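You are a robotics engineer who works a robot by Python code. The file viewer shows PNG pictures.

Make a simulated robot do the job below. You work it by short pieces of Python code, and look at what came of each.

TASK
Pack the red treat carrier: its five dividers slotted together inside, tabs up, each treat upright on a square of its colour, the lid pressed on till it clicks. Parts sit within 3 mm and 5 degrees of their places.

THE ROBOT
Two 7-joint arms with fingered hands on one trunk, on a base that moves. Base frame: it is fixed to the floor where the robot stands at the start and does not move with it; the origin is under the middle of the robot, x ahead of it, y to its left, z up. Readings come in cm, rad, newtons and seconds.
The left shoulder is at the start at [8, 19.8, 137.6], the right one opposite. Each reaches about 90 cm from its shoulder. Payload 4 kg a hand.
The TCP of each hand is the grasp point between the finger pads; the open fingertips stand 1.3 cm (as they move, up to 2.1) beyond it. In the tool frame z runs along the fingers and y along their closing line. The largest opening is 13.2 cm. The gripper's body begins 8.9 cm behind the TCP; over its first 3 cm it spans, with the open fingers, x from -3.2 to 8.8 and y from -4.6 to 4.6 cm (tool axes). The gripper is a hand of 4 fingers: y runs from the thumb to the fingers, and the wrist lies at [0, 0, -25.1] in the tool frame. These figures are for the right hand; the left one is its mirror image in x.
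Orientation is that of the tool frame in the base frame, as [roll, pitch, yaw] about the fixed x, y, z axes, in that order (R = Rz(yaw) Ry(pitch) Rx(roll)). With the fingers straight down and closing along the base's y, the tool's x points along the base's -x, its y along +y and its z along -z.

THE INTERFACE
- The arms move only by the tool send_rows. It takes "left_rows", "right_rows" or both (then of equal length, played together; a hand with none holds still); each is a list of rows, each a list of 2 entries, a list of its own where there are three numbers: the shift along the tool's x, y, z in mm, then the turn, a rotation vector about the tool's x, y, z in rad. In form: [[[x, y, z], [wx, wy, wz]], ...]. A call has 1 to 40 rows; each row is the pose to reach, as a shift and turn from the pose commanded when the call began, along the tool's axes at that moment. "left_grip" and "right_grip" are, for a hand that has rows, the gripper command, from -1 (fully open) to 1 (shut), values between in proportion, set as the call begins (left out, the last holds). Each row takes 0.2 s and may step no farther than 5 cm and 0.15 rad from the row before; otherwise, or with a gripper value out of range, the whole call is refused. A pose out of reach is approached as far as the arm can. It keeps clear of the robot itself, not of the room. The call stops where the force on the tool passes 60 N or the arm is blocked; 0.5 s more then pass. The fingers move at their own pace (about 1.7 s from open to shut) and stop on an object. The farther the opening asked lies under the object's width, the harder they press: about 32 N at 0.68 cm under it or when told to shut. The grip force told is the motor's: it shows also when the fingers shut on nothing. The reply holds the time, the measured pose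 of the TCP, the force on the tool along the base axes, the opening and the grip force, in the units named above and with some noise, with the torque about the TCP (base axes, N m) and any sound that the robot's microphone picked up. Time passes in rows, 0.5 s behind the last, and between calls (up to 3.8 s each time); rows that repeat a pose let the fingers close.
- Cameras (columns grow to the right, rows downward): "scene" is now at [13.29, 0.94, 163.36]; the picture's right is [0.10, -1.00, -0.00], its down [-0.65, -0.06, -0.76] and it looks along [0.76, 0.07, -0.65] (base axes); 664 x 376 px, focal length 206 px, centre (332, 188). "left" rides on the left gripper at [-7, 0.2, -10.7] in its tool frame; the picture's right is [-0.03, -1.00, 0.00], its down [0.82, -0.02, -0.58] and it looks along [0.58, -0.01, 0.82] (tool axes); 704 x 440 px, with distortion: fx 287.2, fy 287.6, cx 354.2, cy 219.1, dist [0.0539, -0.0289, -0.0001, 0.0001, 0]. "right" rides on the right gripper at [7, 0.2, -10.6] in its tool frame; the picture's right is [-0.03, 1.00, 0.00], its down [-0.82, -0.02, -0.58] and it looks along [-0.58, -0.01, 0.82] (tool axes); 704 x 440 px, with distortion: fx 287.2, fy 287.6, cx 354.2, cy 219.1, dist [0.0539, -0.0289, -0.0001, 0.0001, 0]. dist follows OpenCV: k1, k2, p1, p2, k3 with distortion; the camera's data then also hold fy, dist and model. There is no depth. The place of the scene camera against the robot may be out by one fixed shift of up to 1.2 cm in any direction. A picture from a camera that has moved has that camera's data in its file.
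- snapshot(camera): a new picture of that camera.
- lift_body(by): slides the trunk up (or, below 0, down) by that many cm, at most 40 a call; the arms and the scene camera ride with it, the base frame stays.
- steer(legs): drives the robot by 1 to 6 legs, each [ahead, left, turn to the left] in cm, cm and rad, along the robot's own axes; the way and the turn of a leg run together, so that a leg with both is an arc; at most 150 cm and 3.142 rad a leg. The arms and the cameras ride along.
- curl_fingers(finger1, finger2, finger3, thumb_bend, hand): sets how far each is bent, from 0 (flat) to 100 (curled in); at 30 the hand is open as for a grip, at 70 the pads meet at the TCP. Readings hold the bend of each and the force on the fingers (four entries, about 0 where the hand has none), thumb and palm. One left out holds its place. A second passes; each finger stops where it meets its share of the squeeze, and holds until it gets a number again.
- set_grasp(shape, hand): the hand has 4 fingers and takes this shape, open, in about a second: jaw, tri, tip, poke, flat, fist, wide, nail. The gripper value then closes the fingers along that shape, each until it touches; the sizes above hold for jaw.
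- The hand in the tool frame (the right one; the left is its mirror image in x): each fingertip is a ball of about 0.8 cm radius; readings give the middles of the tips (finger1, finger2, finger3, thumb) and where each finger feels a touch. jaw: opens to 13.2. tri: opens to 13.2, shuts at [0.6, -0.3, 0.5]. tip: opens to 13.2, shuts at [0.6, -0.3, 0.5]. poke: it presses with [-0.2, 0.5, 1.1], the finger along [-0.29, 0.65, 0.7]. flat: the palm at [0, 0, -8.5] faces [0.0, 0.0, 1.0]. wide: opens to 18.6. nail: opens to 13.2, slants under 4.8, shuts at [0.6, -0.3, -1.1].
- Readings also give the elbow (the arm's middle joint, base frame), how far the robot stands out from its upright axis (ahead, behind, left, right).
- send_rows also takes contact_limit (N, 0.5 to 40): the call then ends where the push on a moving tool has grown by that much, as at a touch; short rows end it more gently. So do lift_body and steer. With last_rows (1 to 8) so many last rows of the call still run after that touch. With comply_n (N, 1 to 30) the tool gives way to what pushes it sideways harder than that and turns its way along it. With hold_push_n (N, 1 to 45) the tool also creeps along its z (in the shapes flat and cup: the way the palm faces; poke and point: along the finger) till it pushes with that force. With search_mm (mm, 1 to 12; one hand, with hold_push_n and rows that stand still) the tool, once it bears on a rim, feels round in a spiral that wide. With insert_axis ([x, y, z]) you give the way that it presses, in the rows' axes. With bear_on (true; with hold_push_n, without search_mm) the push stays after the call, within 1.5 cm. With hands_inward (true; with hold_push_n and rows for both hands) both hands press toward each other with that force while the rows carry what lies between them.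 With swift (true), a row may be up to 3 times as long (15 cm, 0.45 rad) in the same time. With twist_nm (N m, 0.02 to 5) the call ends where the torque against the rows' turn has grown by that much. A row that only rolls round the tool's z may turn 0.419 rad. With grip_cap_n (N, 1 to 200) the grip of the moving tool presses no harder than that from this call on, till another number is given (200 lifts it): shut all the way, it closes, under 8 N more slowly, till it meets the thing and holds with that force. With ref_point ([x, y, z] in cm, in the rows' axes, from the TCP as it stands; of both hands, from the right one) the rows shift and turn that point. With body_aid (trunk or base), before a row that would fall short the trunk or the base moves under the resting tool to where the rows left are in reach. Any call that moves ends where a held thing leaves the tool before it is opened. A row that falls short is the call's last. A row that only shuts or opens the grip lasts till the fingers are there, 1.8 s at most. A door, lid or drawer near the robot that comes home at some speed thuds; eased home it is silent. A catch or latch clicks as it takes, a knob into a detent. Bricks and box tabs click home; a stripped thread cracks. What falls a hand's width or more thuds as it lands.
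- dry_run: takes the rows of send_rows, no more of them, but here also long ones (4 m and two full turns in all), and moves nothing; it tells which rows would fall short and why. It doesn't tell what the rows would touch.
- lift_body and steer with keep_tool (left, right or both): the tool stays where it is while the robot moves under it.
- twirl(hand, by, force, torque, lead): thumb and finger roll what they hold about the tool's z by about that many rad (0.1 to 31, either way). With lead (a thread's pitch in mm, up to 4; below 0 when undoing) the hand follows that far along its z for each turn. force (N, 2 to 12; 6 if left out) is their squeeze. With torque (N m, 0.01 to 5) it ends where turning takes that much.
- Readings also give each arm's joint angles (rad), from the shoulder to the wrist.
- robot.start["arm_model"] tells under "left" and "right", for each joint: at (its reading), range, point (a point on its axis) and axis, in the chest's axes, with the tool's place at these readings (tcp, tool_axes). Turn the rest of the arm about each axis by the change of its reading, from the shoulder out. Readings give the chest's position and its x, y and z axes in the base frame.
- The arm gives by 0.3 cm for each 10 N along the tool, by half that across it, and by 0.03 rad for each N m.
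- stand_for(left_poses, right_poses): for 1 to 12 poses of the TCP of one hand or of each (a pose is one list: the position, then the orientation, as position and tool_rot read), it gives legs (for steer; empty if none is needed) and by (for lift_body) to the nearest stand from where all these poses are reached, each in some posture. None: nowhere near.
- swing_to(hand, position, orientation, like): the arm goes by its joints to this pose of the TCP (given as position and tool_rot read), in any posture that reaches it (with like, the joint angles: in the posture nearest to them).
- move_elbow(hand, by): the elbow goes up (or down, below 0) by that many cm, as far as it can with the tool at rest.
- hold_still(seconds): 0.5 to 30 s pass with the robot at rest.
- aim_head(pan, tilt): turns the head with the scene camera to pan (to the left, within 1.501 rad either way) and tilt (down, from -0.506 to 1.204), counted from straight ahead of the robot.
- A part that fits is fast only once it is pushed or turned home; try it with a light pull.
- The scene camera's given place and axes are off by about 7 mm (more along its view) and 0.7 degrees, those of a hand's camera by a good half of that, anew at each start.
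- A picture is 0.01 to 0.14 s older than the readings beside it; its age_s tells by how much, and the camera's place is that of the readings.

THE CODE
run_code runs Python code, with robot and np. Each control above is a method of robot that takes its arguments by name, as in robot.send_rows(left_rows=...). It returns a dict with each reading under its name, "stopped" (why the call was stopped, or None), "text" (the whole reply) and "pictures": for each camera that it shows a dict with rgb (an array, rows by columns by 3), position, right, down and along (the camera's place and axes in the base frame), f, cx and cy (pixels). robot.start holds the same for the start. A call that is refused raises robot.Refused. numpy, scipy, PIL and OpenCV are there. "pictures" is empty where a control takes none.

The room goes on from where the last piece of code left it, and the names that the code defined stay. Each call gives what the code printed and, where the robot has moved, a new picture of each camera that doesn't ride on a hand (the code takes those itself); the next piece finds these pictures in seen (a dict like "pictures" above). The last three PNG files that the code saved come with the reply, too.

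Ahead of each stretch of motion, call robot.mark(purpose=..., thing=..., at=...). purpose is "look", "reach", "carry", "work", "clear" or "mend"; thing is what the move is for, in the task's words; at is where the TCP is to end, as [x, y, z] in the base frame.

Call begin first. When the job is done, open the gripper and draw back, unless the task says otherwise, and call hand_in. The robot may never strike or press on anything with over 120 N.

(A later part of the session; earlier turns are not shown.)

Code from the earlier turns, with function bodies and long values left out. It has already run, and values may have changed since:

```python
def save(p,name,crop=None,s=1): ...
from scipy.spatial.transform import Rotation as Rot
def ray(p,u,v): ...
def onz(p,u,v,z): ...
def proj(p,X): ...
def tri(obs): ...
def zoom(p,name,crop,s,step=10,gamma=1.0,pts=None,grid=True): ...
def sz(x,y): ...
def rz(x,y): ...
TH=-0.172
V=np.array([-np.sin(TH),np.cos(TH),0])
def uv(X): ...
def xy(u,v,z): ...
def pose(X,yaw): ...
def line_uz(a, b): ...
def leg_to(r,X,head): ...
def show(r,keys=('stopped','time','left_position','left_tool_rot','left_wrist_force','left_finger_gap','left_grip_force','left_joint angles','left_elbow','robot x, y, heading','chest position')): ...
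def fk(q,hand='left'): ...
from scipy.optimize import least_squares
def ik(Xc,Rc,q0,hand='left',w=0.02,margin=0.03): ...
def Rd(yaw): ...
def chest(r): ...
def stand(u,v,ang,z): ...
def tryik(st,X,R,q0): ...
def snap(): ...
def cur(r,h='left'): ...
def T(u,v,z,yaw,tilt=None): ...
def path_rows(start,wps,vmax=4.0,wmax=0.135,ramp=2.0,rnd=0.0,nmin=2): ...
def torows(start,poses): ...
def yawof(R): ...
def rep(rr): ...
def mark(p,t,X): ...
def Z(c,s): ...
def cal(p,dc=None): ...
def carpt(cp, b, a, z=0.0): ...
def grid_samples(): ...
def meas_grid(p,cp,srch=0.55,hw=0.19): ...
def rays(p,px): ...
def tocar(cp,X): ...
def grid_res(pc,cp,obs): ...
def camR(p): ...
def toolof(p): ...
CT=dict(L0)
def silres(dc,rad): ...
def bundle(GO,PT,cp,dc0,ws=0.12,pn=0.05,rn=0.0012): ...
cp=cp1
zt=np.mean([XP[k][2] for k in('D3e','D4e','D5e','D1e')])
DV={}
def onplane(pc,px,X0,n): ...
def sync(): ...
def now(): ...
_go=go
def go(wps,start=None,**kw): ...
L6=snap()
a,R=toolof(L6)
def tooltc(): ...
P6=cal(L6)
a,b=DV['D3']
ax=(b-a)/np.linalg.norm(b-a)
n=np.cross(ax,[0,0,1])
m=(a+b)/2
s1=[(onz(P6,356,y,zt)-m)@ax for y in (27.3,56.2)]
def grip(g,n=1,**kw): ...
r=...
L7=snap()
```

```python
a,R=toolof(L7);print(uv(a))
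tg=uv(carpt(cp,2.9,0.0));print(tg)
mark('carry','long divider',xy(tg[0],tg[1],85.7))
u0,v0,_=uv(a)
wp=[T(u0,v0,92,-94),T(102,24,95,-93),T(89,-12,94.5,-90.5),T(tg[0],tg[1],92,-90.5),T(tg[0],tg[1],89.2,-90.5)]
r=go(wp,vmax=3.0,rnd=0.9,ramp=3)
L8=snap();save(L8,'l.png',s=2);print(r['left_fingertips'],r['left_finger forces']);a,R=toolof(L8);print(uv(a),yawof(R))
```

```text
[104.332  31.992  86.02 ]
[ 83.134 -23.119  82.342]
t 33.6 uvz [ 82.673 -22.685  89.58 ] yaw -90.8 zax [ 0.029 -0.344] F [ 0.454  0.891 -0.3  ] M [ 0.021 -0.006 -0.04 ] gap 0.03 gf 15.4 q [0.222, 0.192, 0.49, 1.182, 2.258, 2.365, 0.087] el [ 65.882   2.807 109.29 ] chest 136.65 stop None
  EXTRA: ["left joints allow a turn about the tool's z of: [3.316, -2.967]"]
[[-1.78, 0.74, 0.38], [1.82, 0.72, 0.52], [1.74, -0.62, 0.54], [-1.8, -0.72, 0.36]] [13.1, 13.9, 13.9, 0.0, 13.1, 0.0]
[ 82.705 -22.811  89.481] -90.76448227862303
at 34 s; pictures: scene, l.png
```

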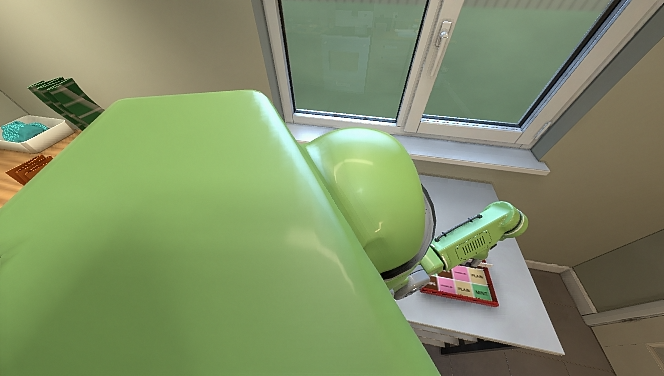

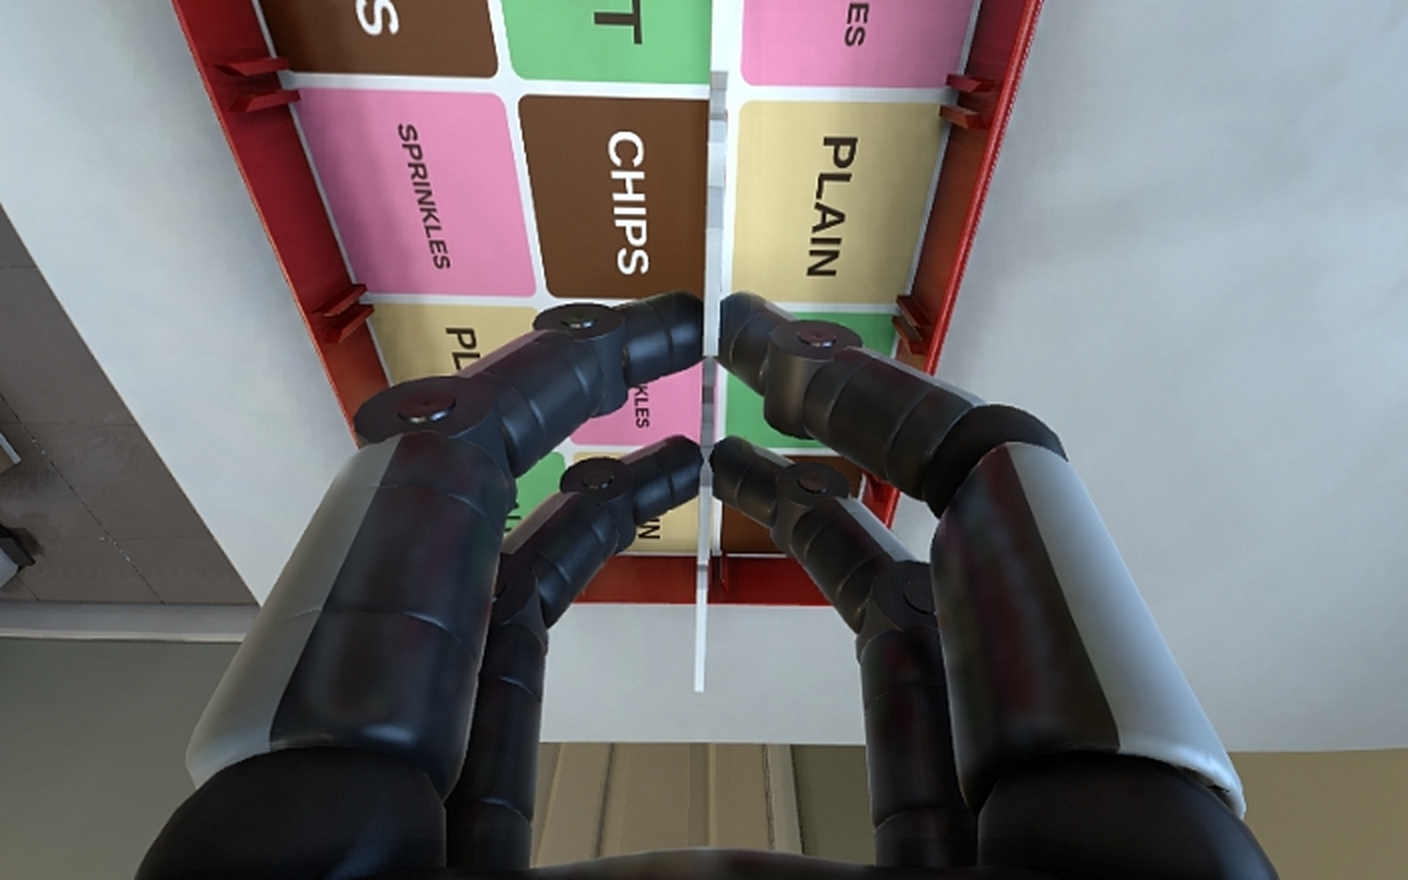

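```python
def fitcar(p,cp,freez=False,it=2,verbose=True):
    c=cp.copy()
    for k in range(it):
        o=meas_grid(p,c);pc=cal(p)
        def f(x):
            cc=c.copy();cc[[0,1,3]]=x[:3]
            if freez: cc[2]=x[3]
            return grid_res(pc,cc,o)
        s=least_squares(f,np.r_[c[[0,1,3]],c[2]] if freez else c[[0,1,3]],loss='cauchy',f_scale=0.02)
        c[[0,1,3]]=s.x[:3]
        if freez:c[2]=s.x[3]
    if verbose: print('grid n',len(o),'(b-lines',int((o[:,2]==0).sum()),') mad',np.round(np.median(abs(s.fun)),3),'cp',c[:3],'yaw %.2f'%np.degrees(c[3]))
    return c
c8=fitcar(L8,cp);c8z=fitcar(L8,cp,True)
def ridge(p,y,x0,w=10):
    g=p['rgb'].astype(float).min(2)[y-1:y+2].mean(0);xs=np.arange(x0-w,x0+w+1);pr=g[xs];i=np.argmax(pr)
    out=[]
    for d in(-1,1):
        lo=pr[:3].mean() if d<0 else pr[-3:].mean();th=(pr[i]+lo)/2;j=i
        while 0<j<len(pr)-1 and pr[j]>th:j+=d
        out.append(xs[j]+(xs[j-d]-xs[j])*(th-pr[j])/(pr[j-d]-pr[j]))
    return np.mean(out),out[1]-out[0]
print([ridge(L7,y,x) for y,x in[(10,359),(25,359),(80,357),(300,350),(335,350)]])
for p in (L7,L8):
    g=p['rgb'].astype(float).min(2);print(np.round(g[30:80,357:360].mean(1)),np.round(g[340:351,349:351].mean(1)))
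zoom(L7,'a.png',(320,0,400,130),7);zoom(L8,'b.png',(320,0,400,130),7);zoom(L8,'c.png',(310,260,390,360),8)
```

```text
grid n 66 (b-lines 25 ) mad 0.012 cp [ 80.275 -23.093  82.342] yaw -0.54
grid n 65 (b-lines 25 ) mad 0.003 cp [ 80.295 -23.075  82.437] yaw -0.57
[(np.float64(359.4092359541688), np.float64(9.694124990887246)), (np.float64(358.93382668144864), np.float64(9.52462305986694)), (np.float64(357.3910193438119), np.float64(8.562819468404598)), (np.float64(350.5774195728575), np.float64(5.3081238172479175)), (np.float64(349.6757809398441), np.float64(4.842148812135633))]
[195. 197. 196. 198. 194. 149. 131. 137. 139. 140. 139. 134. 132. 131. 125. 152. 165. 162. 160. 159. 157. 154. 151. 140. 138. 136. 118.  98.  96.  94. 128.
 149. 149. 149. 152. 154. 160. 158. 159. 156. 154. 169. 173. 177. 179. 179. 178. 177. 176. 176.] [202. 204. 206. 205. 216. 172.  74.  56.  58.  56.  56.]
[236. 236. 235. 236. 231. 197. 157. 166. 167. 166. 166. 164. 162. 164. 150. 158. 166. 167. 167. 169. 170. 172. 178. 169. 164. 167. 153. 137. 142. 131. 174.
 193. 189. 187. 189. 189. 189. 188. 190. 189. 188. 206. 219. 213. 213. 213. 213. 212. 211. 208.] [214. 214. 217. 218. 222. 203. 164. 162. 164. 166. 166.]
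at 34 s; pictures: a.png, b.png, c.png
```

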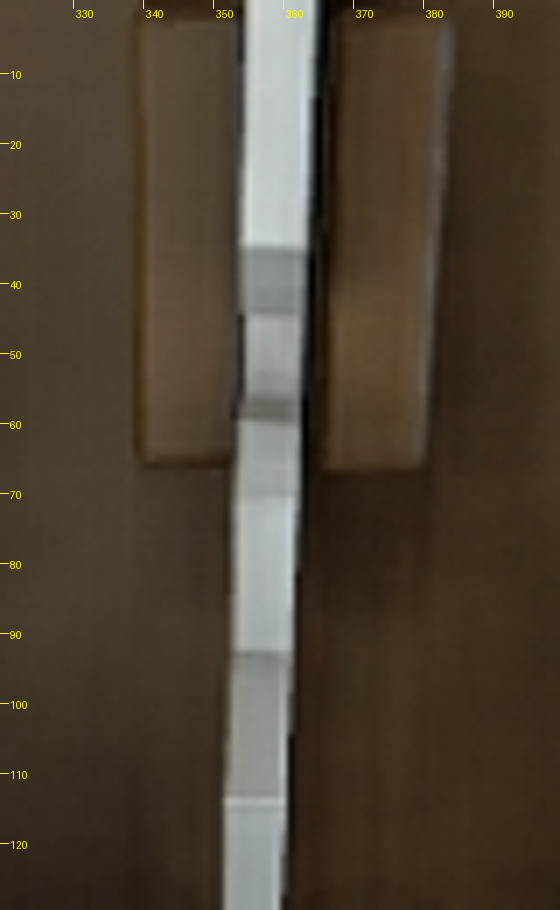

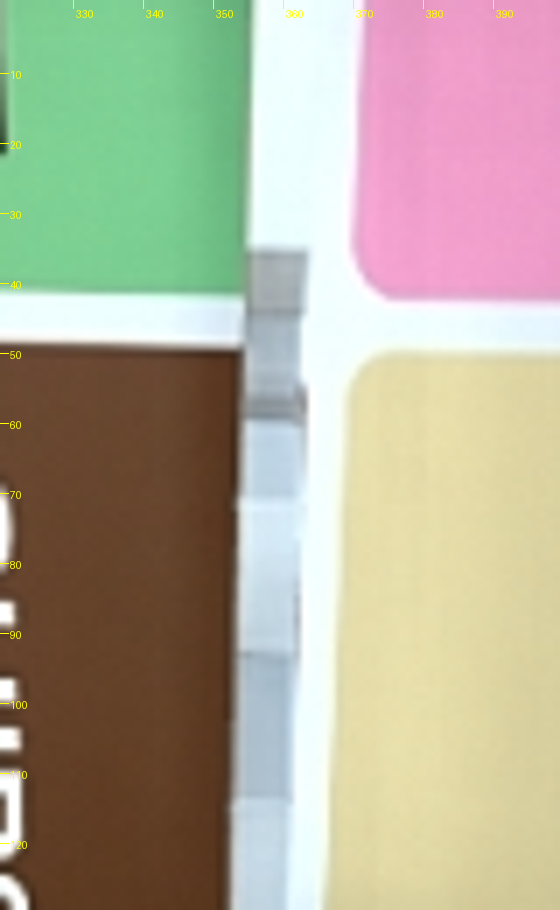

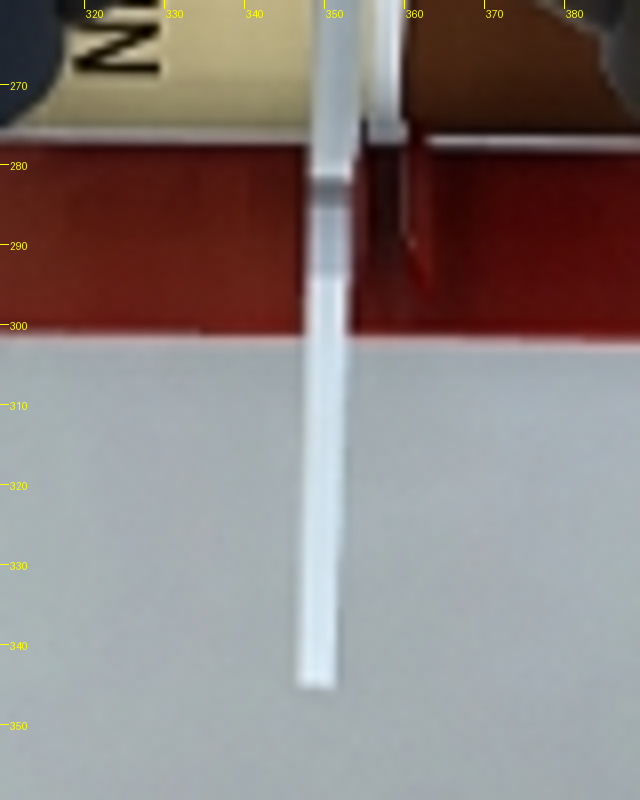

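```python
P7=cal(L7);a7,R7=toolof(L7);a8,R8=toolof(L8)
def totool(X,tp): return (np.array(X)-tp[0])@tp[1]
def fromtool(X,tp): return np.array(X)@tp[1].T+tp[0]
for z_ in (zt-.1,zt,zt+.1):
    Xs=[onz(P7,*q,z_) for q in [(358.9,35.0),(357.9,70.6),(349.0,345.2)]]
    Xt=totool(Xs,(a7,R7));W=tocar(c8z,fromtool(Xt,(a8,R8)));print(Xt.round(2).tolist(),'slot-end',np.linalg.norm((Xs[0]+Xs[1])/2-Xs[2]));print('   car',((W[0]+W[1])/2),W[2])
P8=cal(L8)
print('floor edge',tocar(c8z,onz(P8,330,277.0,c8z[2])),'rim',tocar(c8z,onplane(P8,(330,301.0),carpt(c8z,0,-11.6),V)))
print('rib slot at floor',tocar(c8z,[onz(P8,355.3,277,c8z[2]),onz(P8,360.5,277,c8z[2])]))
zoom(L8,'a.png',(90,10,170,80),12,gamma=.7);zoom(L8,'b.png',(455,20,525,80),12,gamma=.7)
```

```text
[[-6.35, 0.03, 0.92], [-5.31, 0.03, 0.92], [11.9, 0.14, 0.86]] slot-end 17.73739119662777
   car [2.401 6.116 6.095] [  2.234 -11.62    6.246]
[[-6.36, 0.03, 0.82], [-5.33, 0.03, 0.82], [11.74, 0.14, 0.76]] slot-end 17.582341776131603
   car [2.4   6.127 6.195] [  2.233 -11.454   6.344]
[[-6.37, 0.03, 0.72], [-5.34, 0.03, 0.72], [11.57, 0.14, 0.66]] slot-end 17.427292355635423
   car [2.398 6.138 6.295] [  2.233 -11.288   6.443]
floor edge [[  0.48  -11.563   0.   ]] rim [[  0.653 -11.594   2.537]]
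rib slot at floor [[  2.699 -11.526   0.   ]
 [  3.155 -11.518   0.   ]]
at 34 s; pictures: a.png, b.png
```

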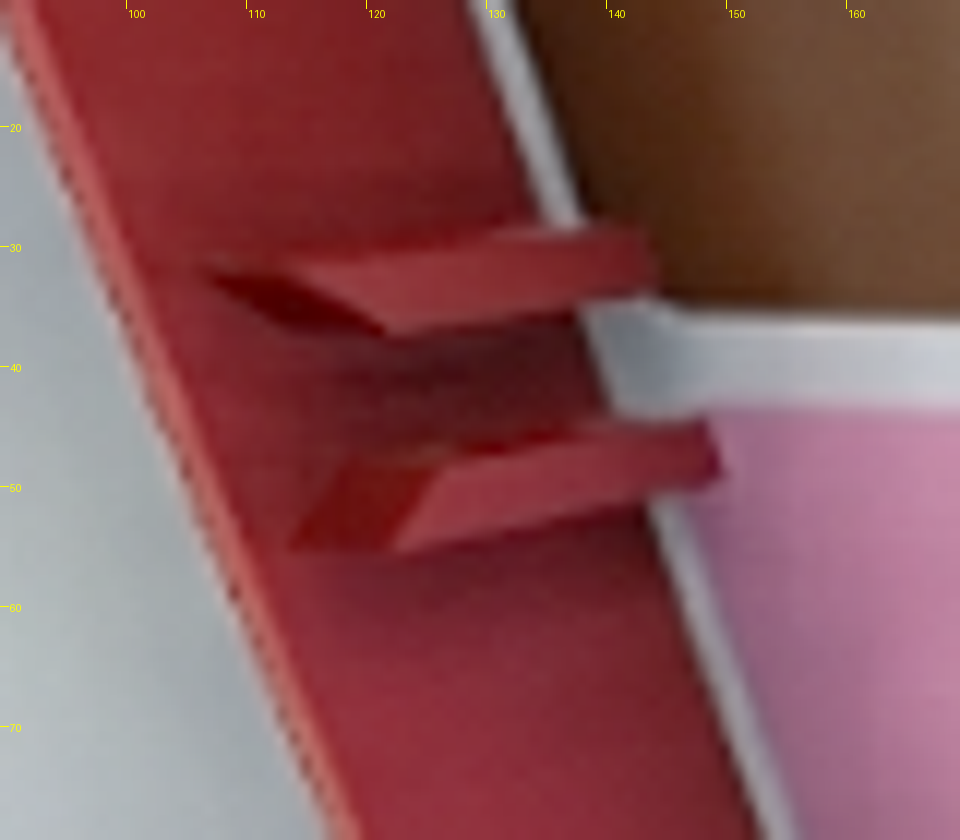

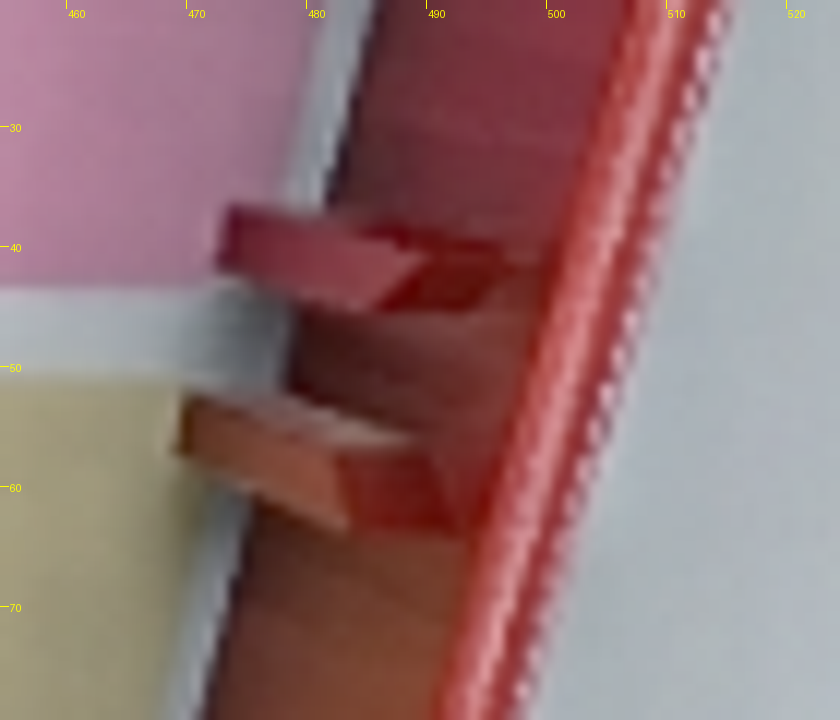

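```python
def frame(o,xax,up):
    x=xax/np.linalg.norm(xax);z=up-x*(up@x);z/=np.linalg.norm(z);return o,np.c_[x,np.cross(z,x),z]
def held_frame(Ppick,pxs,s_near,z_=None):
    # pxs: two pixels flanking a near feature (centre at s_near along the divider) and a far pixel on the top edge
    pc=cal(Ppick);tp=toolof(Ppick);Xs=[onz(pc,*q,zt if z_ is None else z_) for q in pxs];n0=(Xs[0]+Xs[1])/2;ax=Xs[2]-n0;L=np.linalg.norm(ax);ax/=L
    o,F=frame(n0-ax*s_near,ax,np.array([0,0,1.]));print('near-to-end',L)
    return totool(o,tp),tp[1].T@F
def tool_for(H,o,F):
    R=F@H[1].T;return o-R@H[0],R
def carframe(c,b,a,z,ang):
    return carpt(c,b,a,z),Rot.from_euler('z',TH+c[3]+np.radians(ang)).as_matrix()
def where(H,p,c,half):
    tp=toolof(p);W=tocar(c,fromtool([H[0]+H[1][:,0]*s for s in(-half,0,half)],tp));print('held (b,a,ztop): near',W[0],'mid',W[1],'far',W[2]);return W
H=held_frame(L7,[(358.9,35.0),(357.9,70.6),(349.0,345.2)],-5.8,zt+0.08);print(H)
where(H,L8,c8z,11.55)
r=go([tool_for(H,*carframe(c8z,2.9,0,5.3,-90))],vmax=0.5,ramp=1,hold=1)
L9=snap();c9=fitcar(L9,c8z,True);where(H,L9,c9,11.55);save(L9,'l.png',s=2)
```

```text
near-to-end 17.458302239734657
(array([-0.052,  0.067,  0.719]), array([[ 1.   ,  0.006, -0.003],
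       [ 0.006, -1.   ,  0.002],
       [-0.003, -0.002, -1.   ]]))
held (b,a,ztop): near [ 2.453 11.885  6.227] mid [2.344 0.336 6.324] far [  2.234 -11.213   6.422]
t 34.8 uvz [ 83.288 -23.187  88.73 ] yaw -90.4 zax [-0.492  0.003] F [ 0.056 -0.904 -0.4  ] M [0.038 0.017 0.02 ] gap 0.03 gf 14.5 q [0.23, 0.239, 0.447, 1.141, 2.295, 2.32, 0.119] el [ 66.447   2.591 109.81 ] chest 136.65 stop None
  EXTRA: ["left joints allow a turn about the tool's z of: [3.316, -2.967]"]
grid n 53 (b-lines 17 ) mad 0.005 cp [ 80.225 -23.122  82.429] yaw -0.63
held (b,a,ztop): near [ 2.982 11.485  5.384] mid [ 2.959 -0.065  5.402] far [  2.937 -11.615   5.421]
at 35 s; pictures: scene, l.png
```

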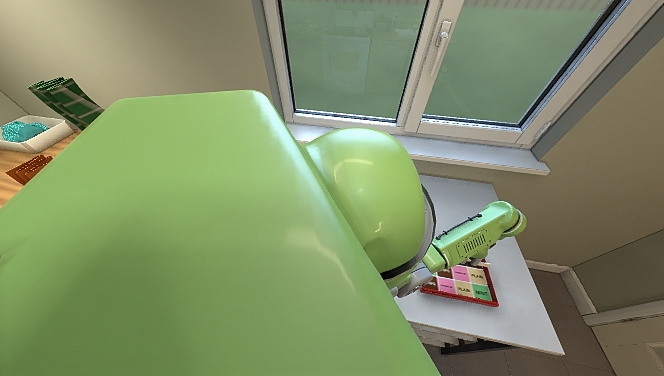

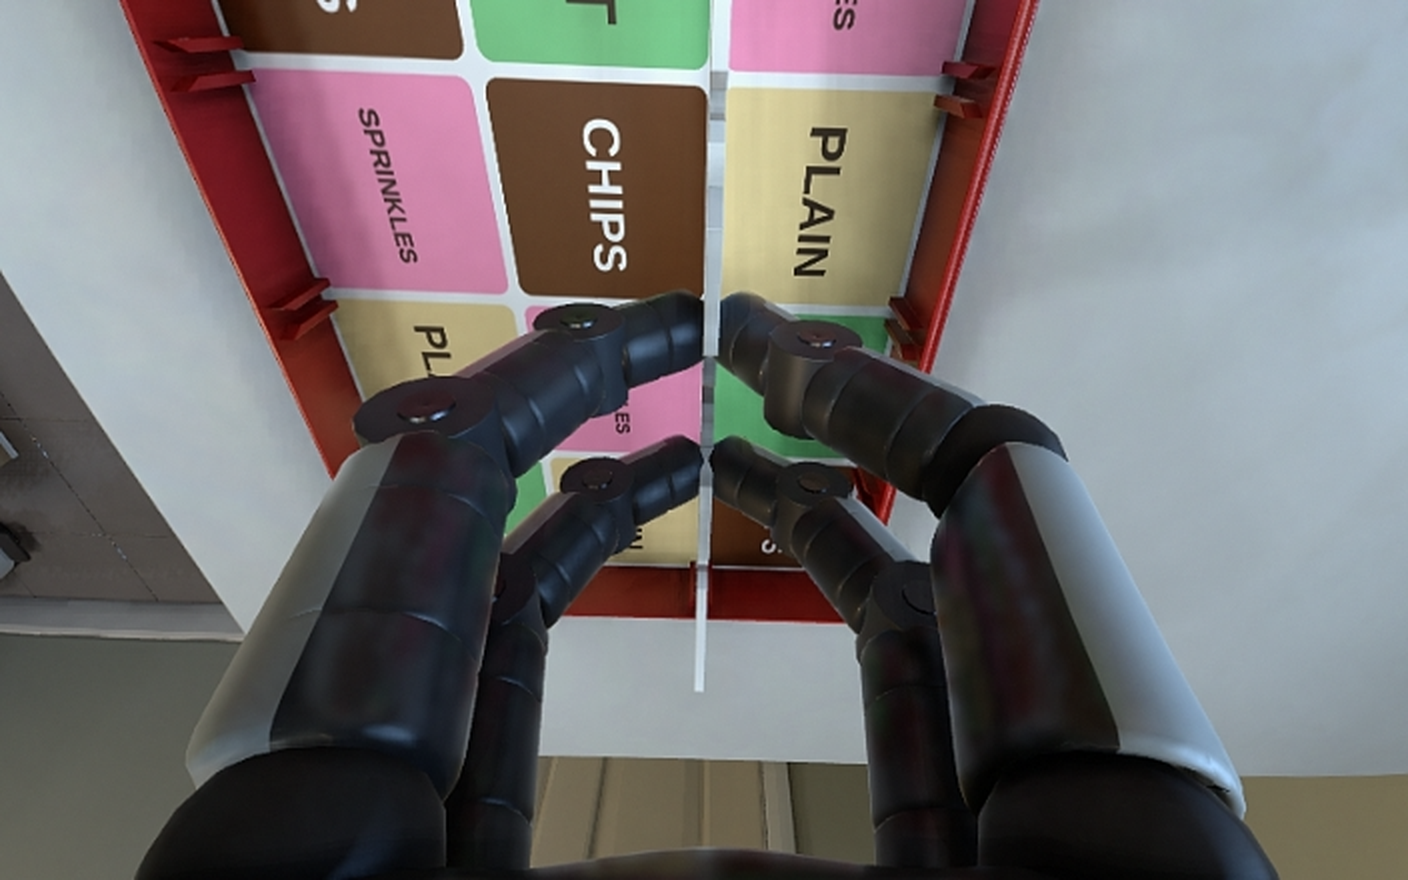

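```python
r=go([tool_for(H,*carframe(c9,2.9,0,5.15,-90)),tool_for(H,*carframe(c9,2.9,0,2.3,-90))],vmax=0.3,ramp=1,contact_limit=3)
L10=snap();c10=fitcar(L10,c9,True);where(H,L10,c10,11.55);save(L10,'l.png',s=2)
```

```text
t 37.6 uvz [ 83.246 -22.89   85.63 ] yaw -90.3 zax [-0.205  0.173] F [ 0.068 -0.394  0.4  ] M [ 0.002 -0.01   0.02 ] gap 0.03 gf 15.0 q [0.229, 0.255, 0.37, 1.127, 2.372, 2.189, 0.202] el [ 66.183   2.535 108.92 ] chest 136.65 stop None
  EXTRA: ["left joints allow a turn about the tool's z of: [3.316, -2.793]"]
grid n 52 (b-lines 22 ) mad 0.004 cp [ 80.244 -22.986  82.462] yaw -0.70
held (b,a,ztop): near [ 2.89  11.627  2.344] mid [2.882 0.077 2.334] far [  2.875 -11.473   2.323]
at 38 s; pictures: scene, l.png
```

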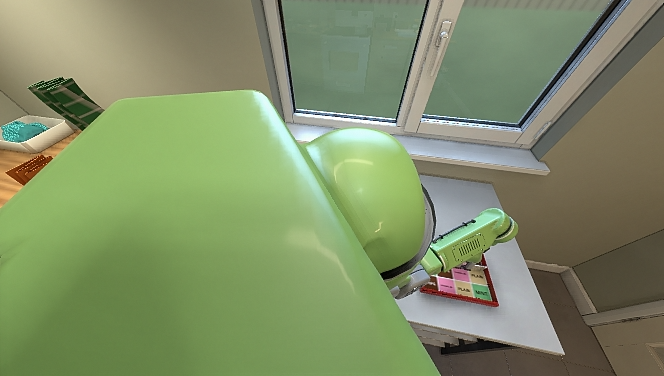

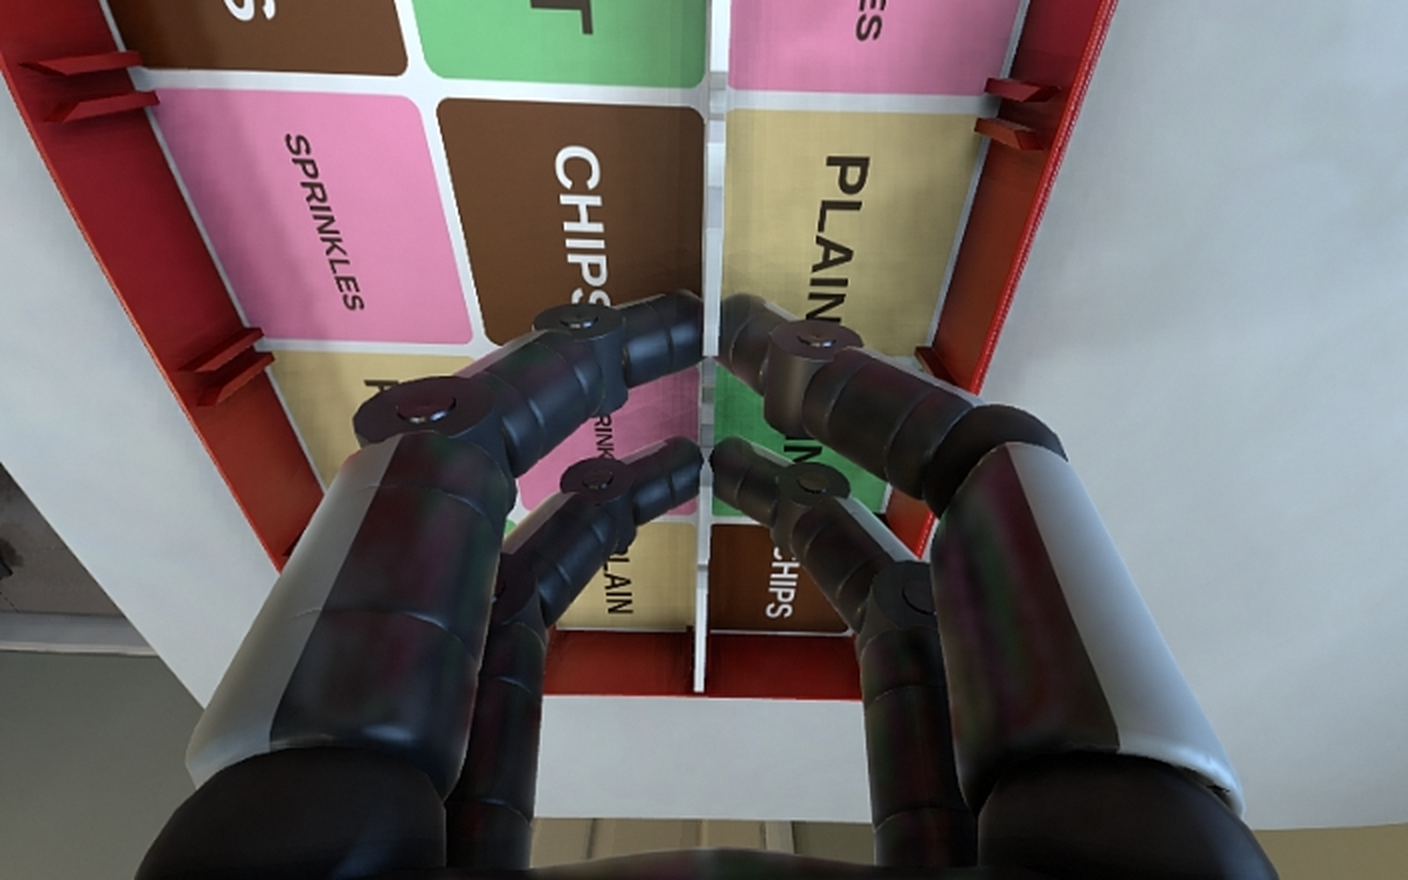

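```python
a,R=toolof(L10)
r=go([(a+[0,0,-0.45],R)],vmax=0.12,ramp=0.5,contact_limit=3)
p=snap();c10=fitcar(p,c10,True);where(H,p,c10,11.55)
```

```text
t 38.8 uvz [ 83.385 -22.988  85.66 ] yaw -90.3 zax [-0.205  0.173] F [-0.373 -0.775  0.   ] M [-0.002  0.01  -0.01 ] gap 0.03 gf 15.2 q [0.229, 0.257, 0.368, 1.127, 2.374, 2.185, 0.204] el [ 66.183   2.535 108.92 ] chest 136.65 stop stopped in row 4 (left hand): the force on the tool changed by as much as was asked; the commanded pose now lies on the row's line, as far along as the tool got
  EXTRA: ["left joints allow a turn about the tool's z of: [3.316, -2.793]", "stopped in row 4 (left hand): the force on the tool changed by as much as was asked; the commanded pose now lies on the row's line, as far along as the tool got"]
grid n 50 (b-lines 22 ) mad 0.004 cp [ 80.452 -23.056  82.451] yaw -0.53
held (b,a,ztop): near [ 2.89  11.636  2.248] mid [2.888 0.086 2.254] far [  2.886 -11.464   2.26 ]
at 39 s; pictures: scene
```

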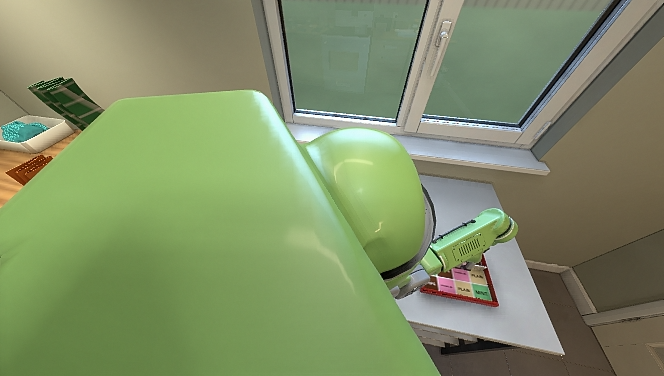

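```python
mark('clear','long divider',a+[0,0,5])
r=grip(0.72)
a,R=now();u0,v0,_=uv(a)
mark('reach','long divider',xy(112.3,31.5,86.05))
wp=[T(u0,v0,90,-90.5),T(92,-8,94,-91.5),T(109,23,93,-94),T(112.3,31.5,91,-94.1),T(112.3,31.5,89.2,-94.1)]
r=go(wp,vmax=3.6,rnd=0.8,ramp=3,hold=1)
L11=snap();save(L11,'l.png',s=2);a,R=toolof(L11);print(uv(a),yawof(R))
```

```text
t 40.0 uvz [ 83.204 -22.826  85.43 ] yaw -90.3 zax [-0.204  0.288] F [-0.244 -0.347  0.1  ] M [-0.006 -0.021  0.02 ] gap 1.89 gf 0.1 q [0.229, 0.251, 0.368, 1.131, 2.374, 2.185, 0.206] el [ 66.208   2.976 108.87 ] chest 136.65 stop None
  EXTRA: ["left joints allow a turn about the tool's z of: [3.316, -2.793]"]
  tips [[-1.76, 1.72, 0.5], [1.74, 1.77, 0.49], [1.85, -1.79, 0.51], [-1.81, -1.69, 0.53]] [0.0, 0.0, 0.1, 0.0, 0.0, 0.0]
t 45.5 uvz [112.277  31.43   89.56 ] yaw -94.0 zax [-0.193  0.186] F [-0.296 -0.051 -0.2  ] M [ 0.002 -0.01   0.02 ] gap 1.94 gf 0.1 q [1.464, 0.696, 0.293, 0.611, 2.499, 1.953, -0.965] el [ 82.663  23.586 117.59 ] chest 136.59 stop None
  EXTRA: ["left joints allow a turn about the tool's z of: [2.094, -4.014]"]
[112.196  31.377  89.391] -94.0345314628379
at 46 s; pictures: scene, l.png
```

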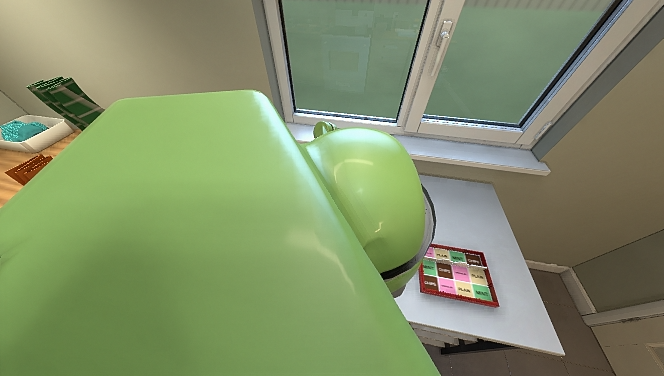

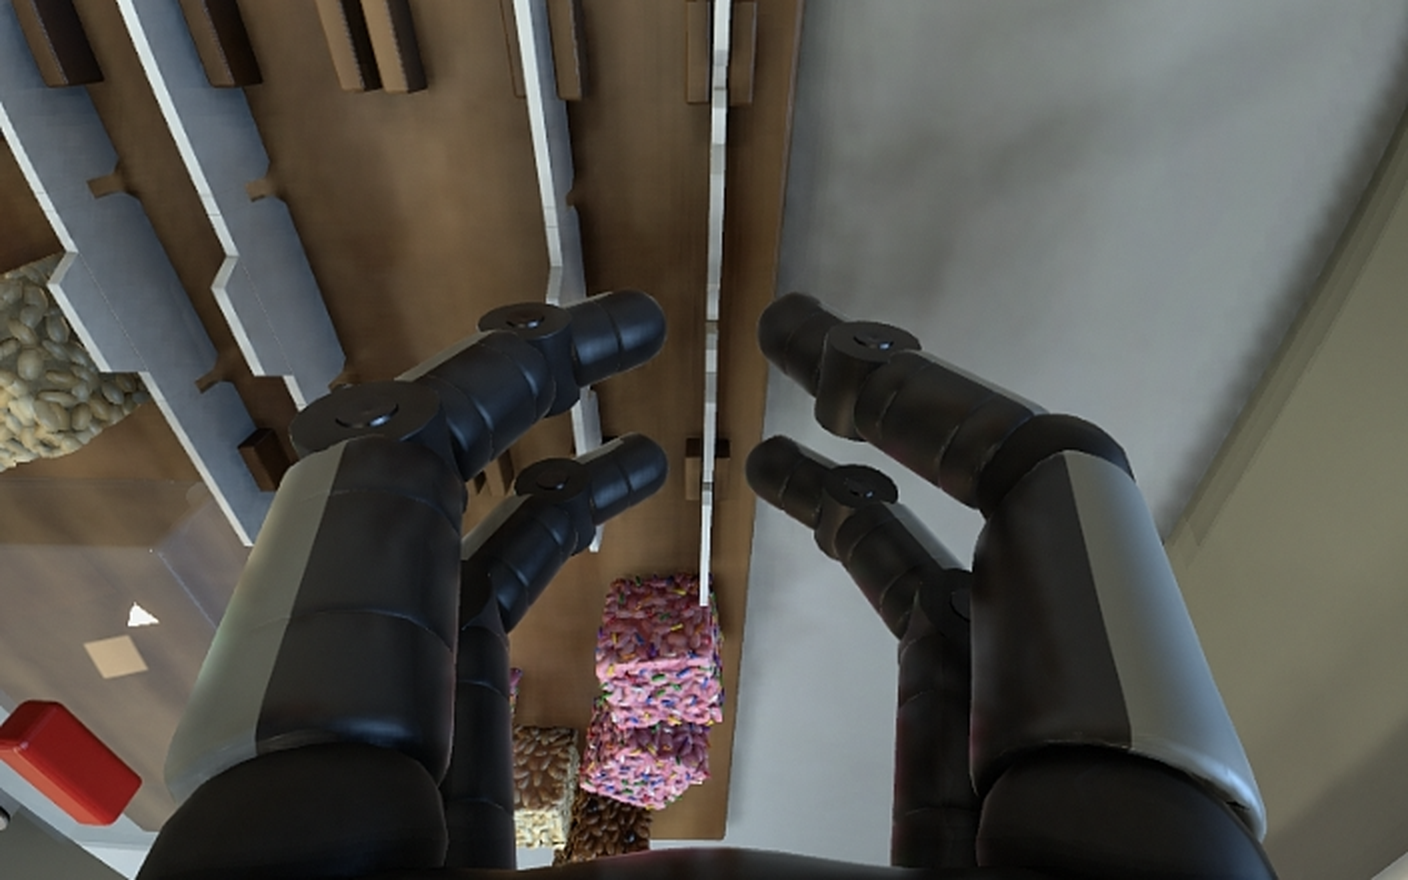

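```python
def prof(p,x,y0,y1):
    g=p['rgb'].astype(float).min(2)[y0:y1,x-1:x+2].mean(1);d=np.diff(g)
    return [(round(y0+.5+(np.arange(i-1,i+2)*abs(d[i-1:i+2])).sum()/abs(d[i-1:i+2]).sum(),1),int(d[i-1:i+2].sum())) for i in range(1,len(d)-1) if abs(d[i])>=max(abs(d[i-1]),abs(d[i+1]),5)]
print(prof(L11,359,10,95),prof(L11,352,290,310));print(ridge(L11,12,360,7),ridge(L11,60,359,7),ridge(L11,280,352,7))
zoom(L11,'a.png',(320,0,400,130),7)
```

```text
[(np.float64(24.4), -32), (np.float64(26.2), -10), (np.float64(32.6), 15), (np.float64(42.8), -48), (np.float64(44.5), 29), (np.float64(53.7), 40), (np.float64(71.4), -46), (np.float64(86.8), 15)] [(np.float64(299.3), -4), (np.float64(302.4), -145), (np.float64(305.6), 2)]
(np.float64(360.2999545928342), np.float64(7.280265106270633)) (np.float64(358.92530944353325), np.float64(6.9481099264929185)) (np.float64(351.97354354624383), np.float64(4.438669584070169))
at 46 s; pictures: a.png
```

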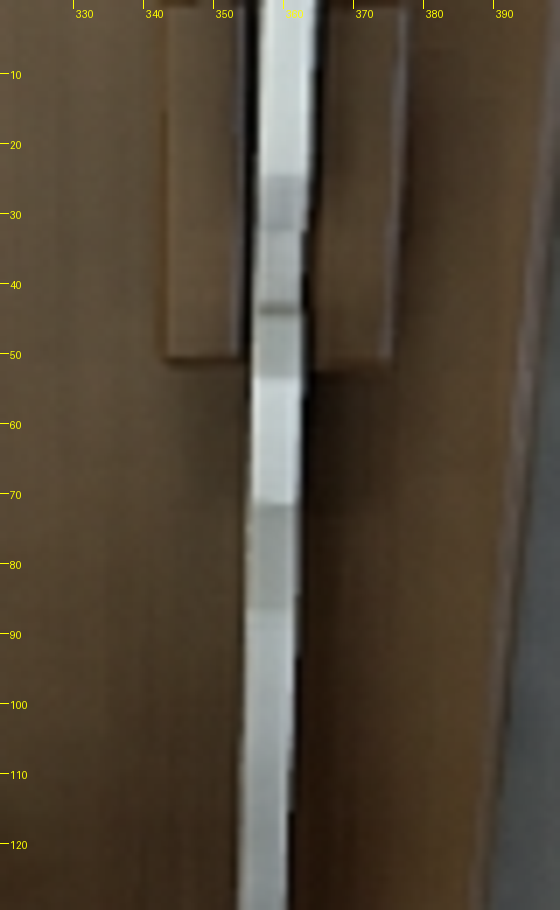

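```python
from scipy.optimize import brentq
def div_world(p,pxs,s_near,half):
    pc=cal(p)
    def pts(z): 
        Xs=[onz(pc,*q,z) for q in pxs];return (Xs[0]+Xs[1])/2,Xs[2]
    z=brentq(lambda z:np.linalg.norm(np.subtract(*pts(z)))-(half-s_near),80,88);n0,e=pts(z);ax=(e-n0)/np.linalg.norm(e-n0)
    o,F=frame(n0-ax*s_near,ax,np.array([0,0,1.]));print('divider',uv(o),'yaw %.2f'%yawof(F));return o,F
H0=(np.array([0,0.06,0.72]),np.diag([1.,-1,-1]))
o,F=div_world(L11,[(359.9,24.4),(359.1,53.7),(351.4,302.4)],-5.8,11.55)
tgt=tool_for(H0,o,F);print(uv(tgt[0]))
r=go([(tgt[0]+[0,0,1.8],tgt[1]),tgt],vmax=0.8,ramp=1,rnd=.5,contact_limit=5)
if r['stopped'] is None: r=grip(1,grip_cap_n=15)
L12=snap();save(L12,'l.png',s=2)
print(prof(L12,359,10,100),prof(L12,349,335,355));print(ridge(L12,12,359,9),ridge(L12,80,357,9),ridge(L12,320,350,7))
```

```text
divider [112.224  31.609  85.301] yaw -94.21
[112.284  31.605  86.021]
t 47.5 uvz [112.326  31.733  86.2  ] yaw -94.0 zax [ 0.251 -0.19 ] F [-0.278 -0.15   0.4  ] M [0.02  0.003 0.03 ] gap 1.94 gf 0.0 q [1.473, 0.759, 0.178, 0.56, 2.583, 1.801, -0.901] el [ 82.904  23.719 117.53 ] chest 136.59 stop None
  EXTRA: ["left joints allow a turn about the tool's z of: [2.094, -3.84]"]
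t 48.8 uvz [112.361  31.709  86.17 ] yaw -94.0 zax [ 0.251 -0.19 ] F [0.296 0.051 0.5  ] M [ 0.002 -0.01   0.04 ] gap 0.0 gf 14.7 q [1.473, 0.763, 0.173, 0.557, 2.585, 1.798, -0.897] el [ 82.971  23.802 117.11 ] chest 136.59 stop None
  EXTRA: ["left joints allow a turn about the tool's z of: [2.094, -3.84]"]
  tips [[-1.8, 0.71, 0.52], [1.82, 0.63, 0.55], [1.75, -0.7, 0.49], [-1.84, -0.71, 0.43]] [7.3, 7.9, 8.4, 0.0, 7.0, 0.0]
[(np.float64(38.1), -34), (np.float64(40.2), -4), (np.float64(47.2), 12), (np.float64(58.6), -54), (np.float64(62.5), 59), (np.float64(73.6), 16), (np.float64(94.8), -28)] [(np.float64(344.6), -167), (np.float64(348.4), 6), (np.float64(352.3), -26)]
(np.float64(361.49575261820655), np.float64(9.570919006011025)) (np.float64(359.0010727072624), np.float64(8.786182973210202)) (np.float64(350.2669910601834), np.float64(4.975584848414599))
at 49 s; pictures: scene, l.png
```

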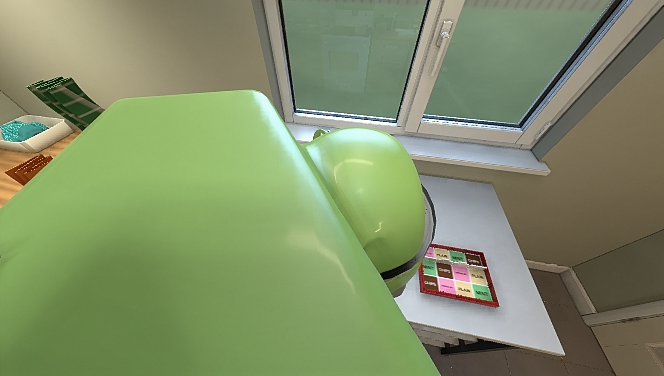

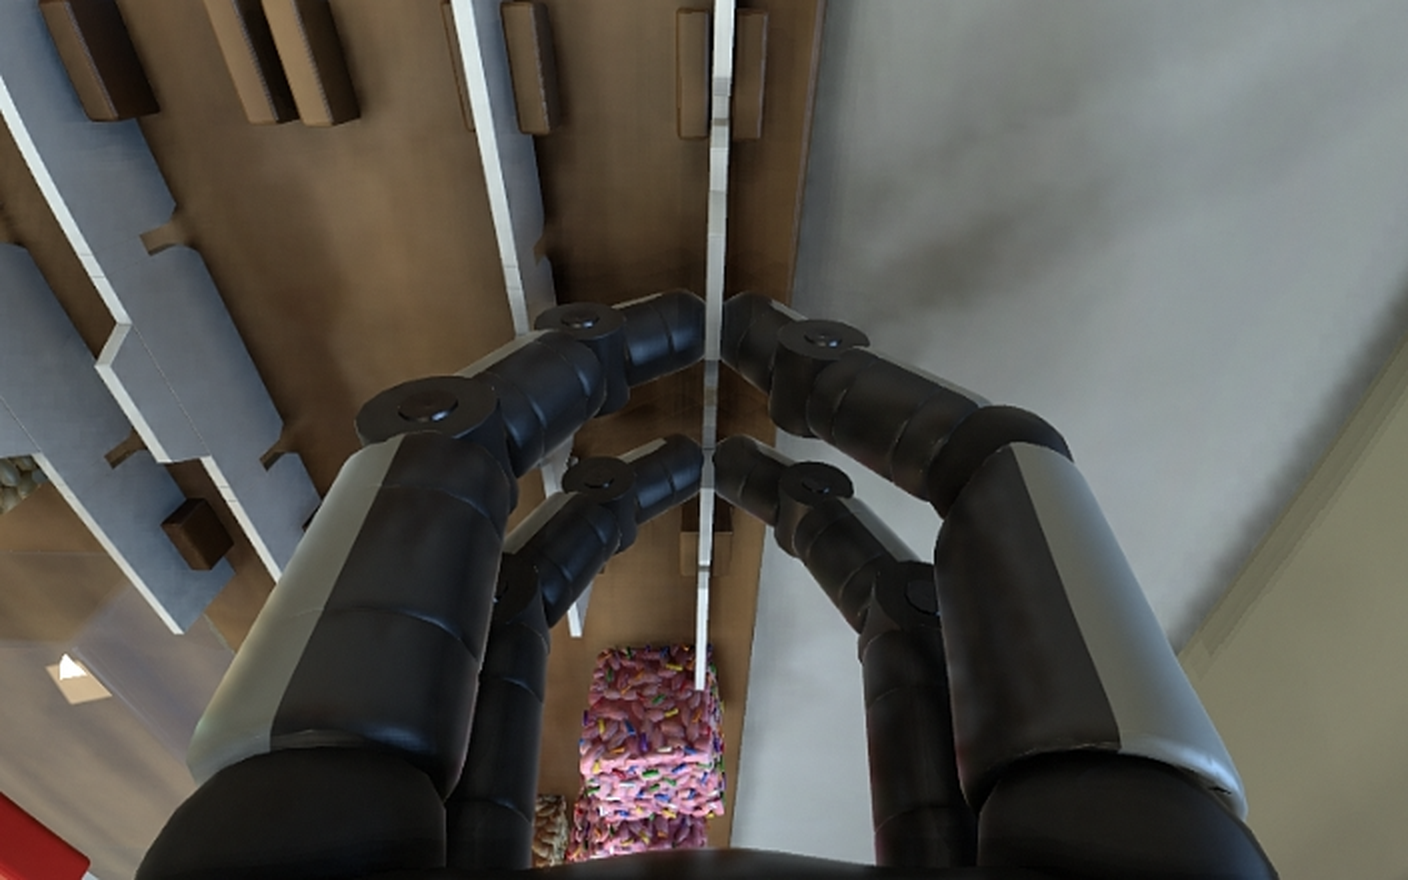

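```python
def held(p,pxs,s_near,half):
    o,F=div_world(p,pxs,s_near,half);tp=toolof(p);return totool(o,tp),tp[1].T@F
H=held(L12,[(360.5,38.1),(359.2,73.6),(349.6,344.6)],-5.8,11.55);print(H)
cc=np.array([80.33,-23.05,82.44,np.radians(-0.58),5.8,5.8])
def carry_div(H,b,a_,ang,thing,via):
    tgt=tool_for(H,*carframe(cc,b,a_,5.9,ang));st=now();u0,v0,_=uv(st[0])
    mark('carry',thing,tgt[0]-[0,0,3.65])
    wp=[(st[0]+[0,0,6],st[1])]+via+[(tgt[0]+[0,0,3],tgt[1]),tgt]
    return go(wp,vmax=3.2,rnd=0.9,ramp=3,hold=1)
r=carry_div(H,-2.9,0,-90,'long divider',[T(109,23,95,-93),T(88,-12,94.5,-90.5)])
L13=snap();c13=fitcar(L13,cc,True);where(H,L13,c13,11.55);save(L13,'l.png',s=2)
print(prof(L13,359,10,100),prof(L13,349,335,355));print(ridge(L13,12,359,9),ridge(L13,80,357,9),ridge(L13,330,350,7))
```

```text
divider [112.172  31.517  85.463] yaw -94.26
(array([0.028, 0.02 , 0.686]), array([[ 1.   ,  0.007,  0.002],
       [ 0.007, -1.   , -0.006],
       [ 0.002,  0.006, -1.   ]]))
t 55.3 uvz [ 77.215 -22.588  89.23 ] yaw -90.3 zax [ 0.148 -0.058] F [-0.608 -0.004  0.4  ] M [ 0.035 -0.024  0.02 ] gap 0.05 gf 15.2 q [0.119, 0.082, 0.527, 1.274, 2.225, 2.405, 0.168] el [ 63.166   4.416 108.54 ] chest 136.86 stop None
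  EXTRA: ["left joints allow a turn about the tool's z of: [3.316, -2.967]"]
grid n 41 (b-lines 9 ) mad 0.003 cp [ 80.458 -22.951  82.314] yaw -0.42
held (b,a,ztop): near [-2.995 11.914  6.069] mid [-3.049  0.364  6.043] far [ -3.104 -11.186   6.016]
[(np.float64(38.5), -62), (np.float64(48.1), 8), (np.float64(51.4), 6), (np.float64(53.3), 7), (np.float64(56.9), -2), (np.float64(58.7), -40), (np.float64(63.1), 45), (np.float64(74.4), 32), (np.float64(76.3), -3), (np.float64(95.7), -27)] [(np.float64(345.4), -39)]
(np.float64(361.51239366796233), np.float64(9.483803729367366)) (np.float64(359.43532095144997), np.float64(8.40110785272077)) (np.float64(350.57752691156963), np.float64(4.264088091052088))
at 55 s; pictures: scene, l.png
```

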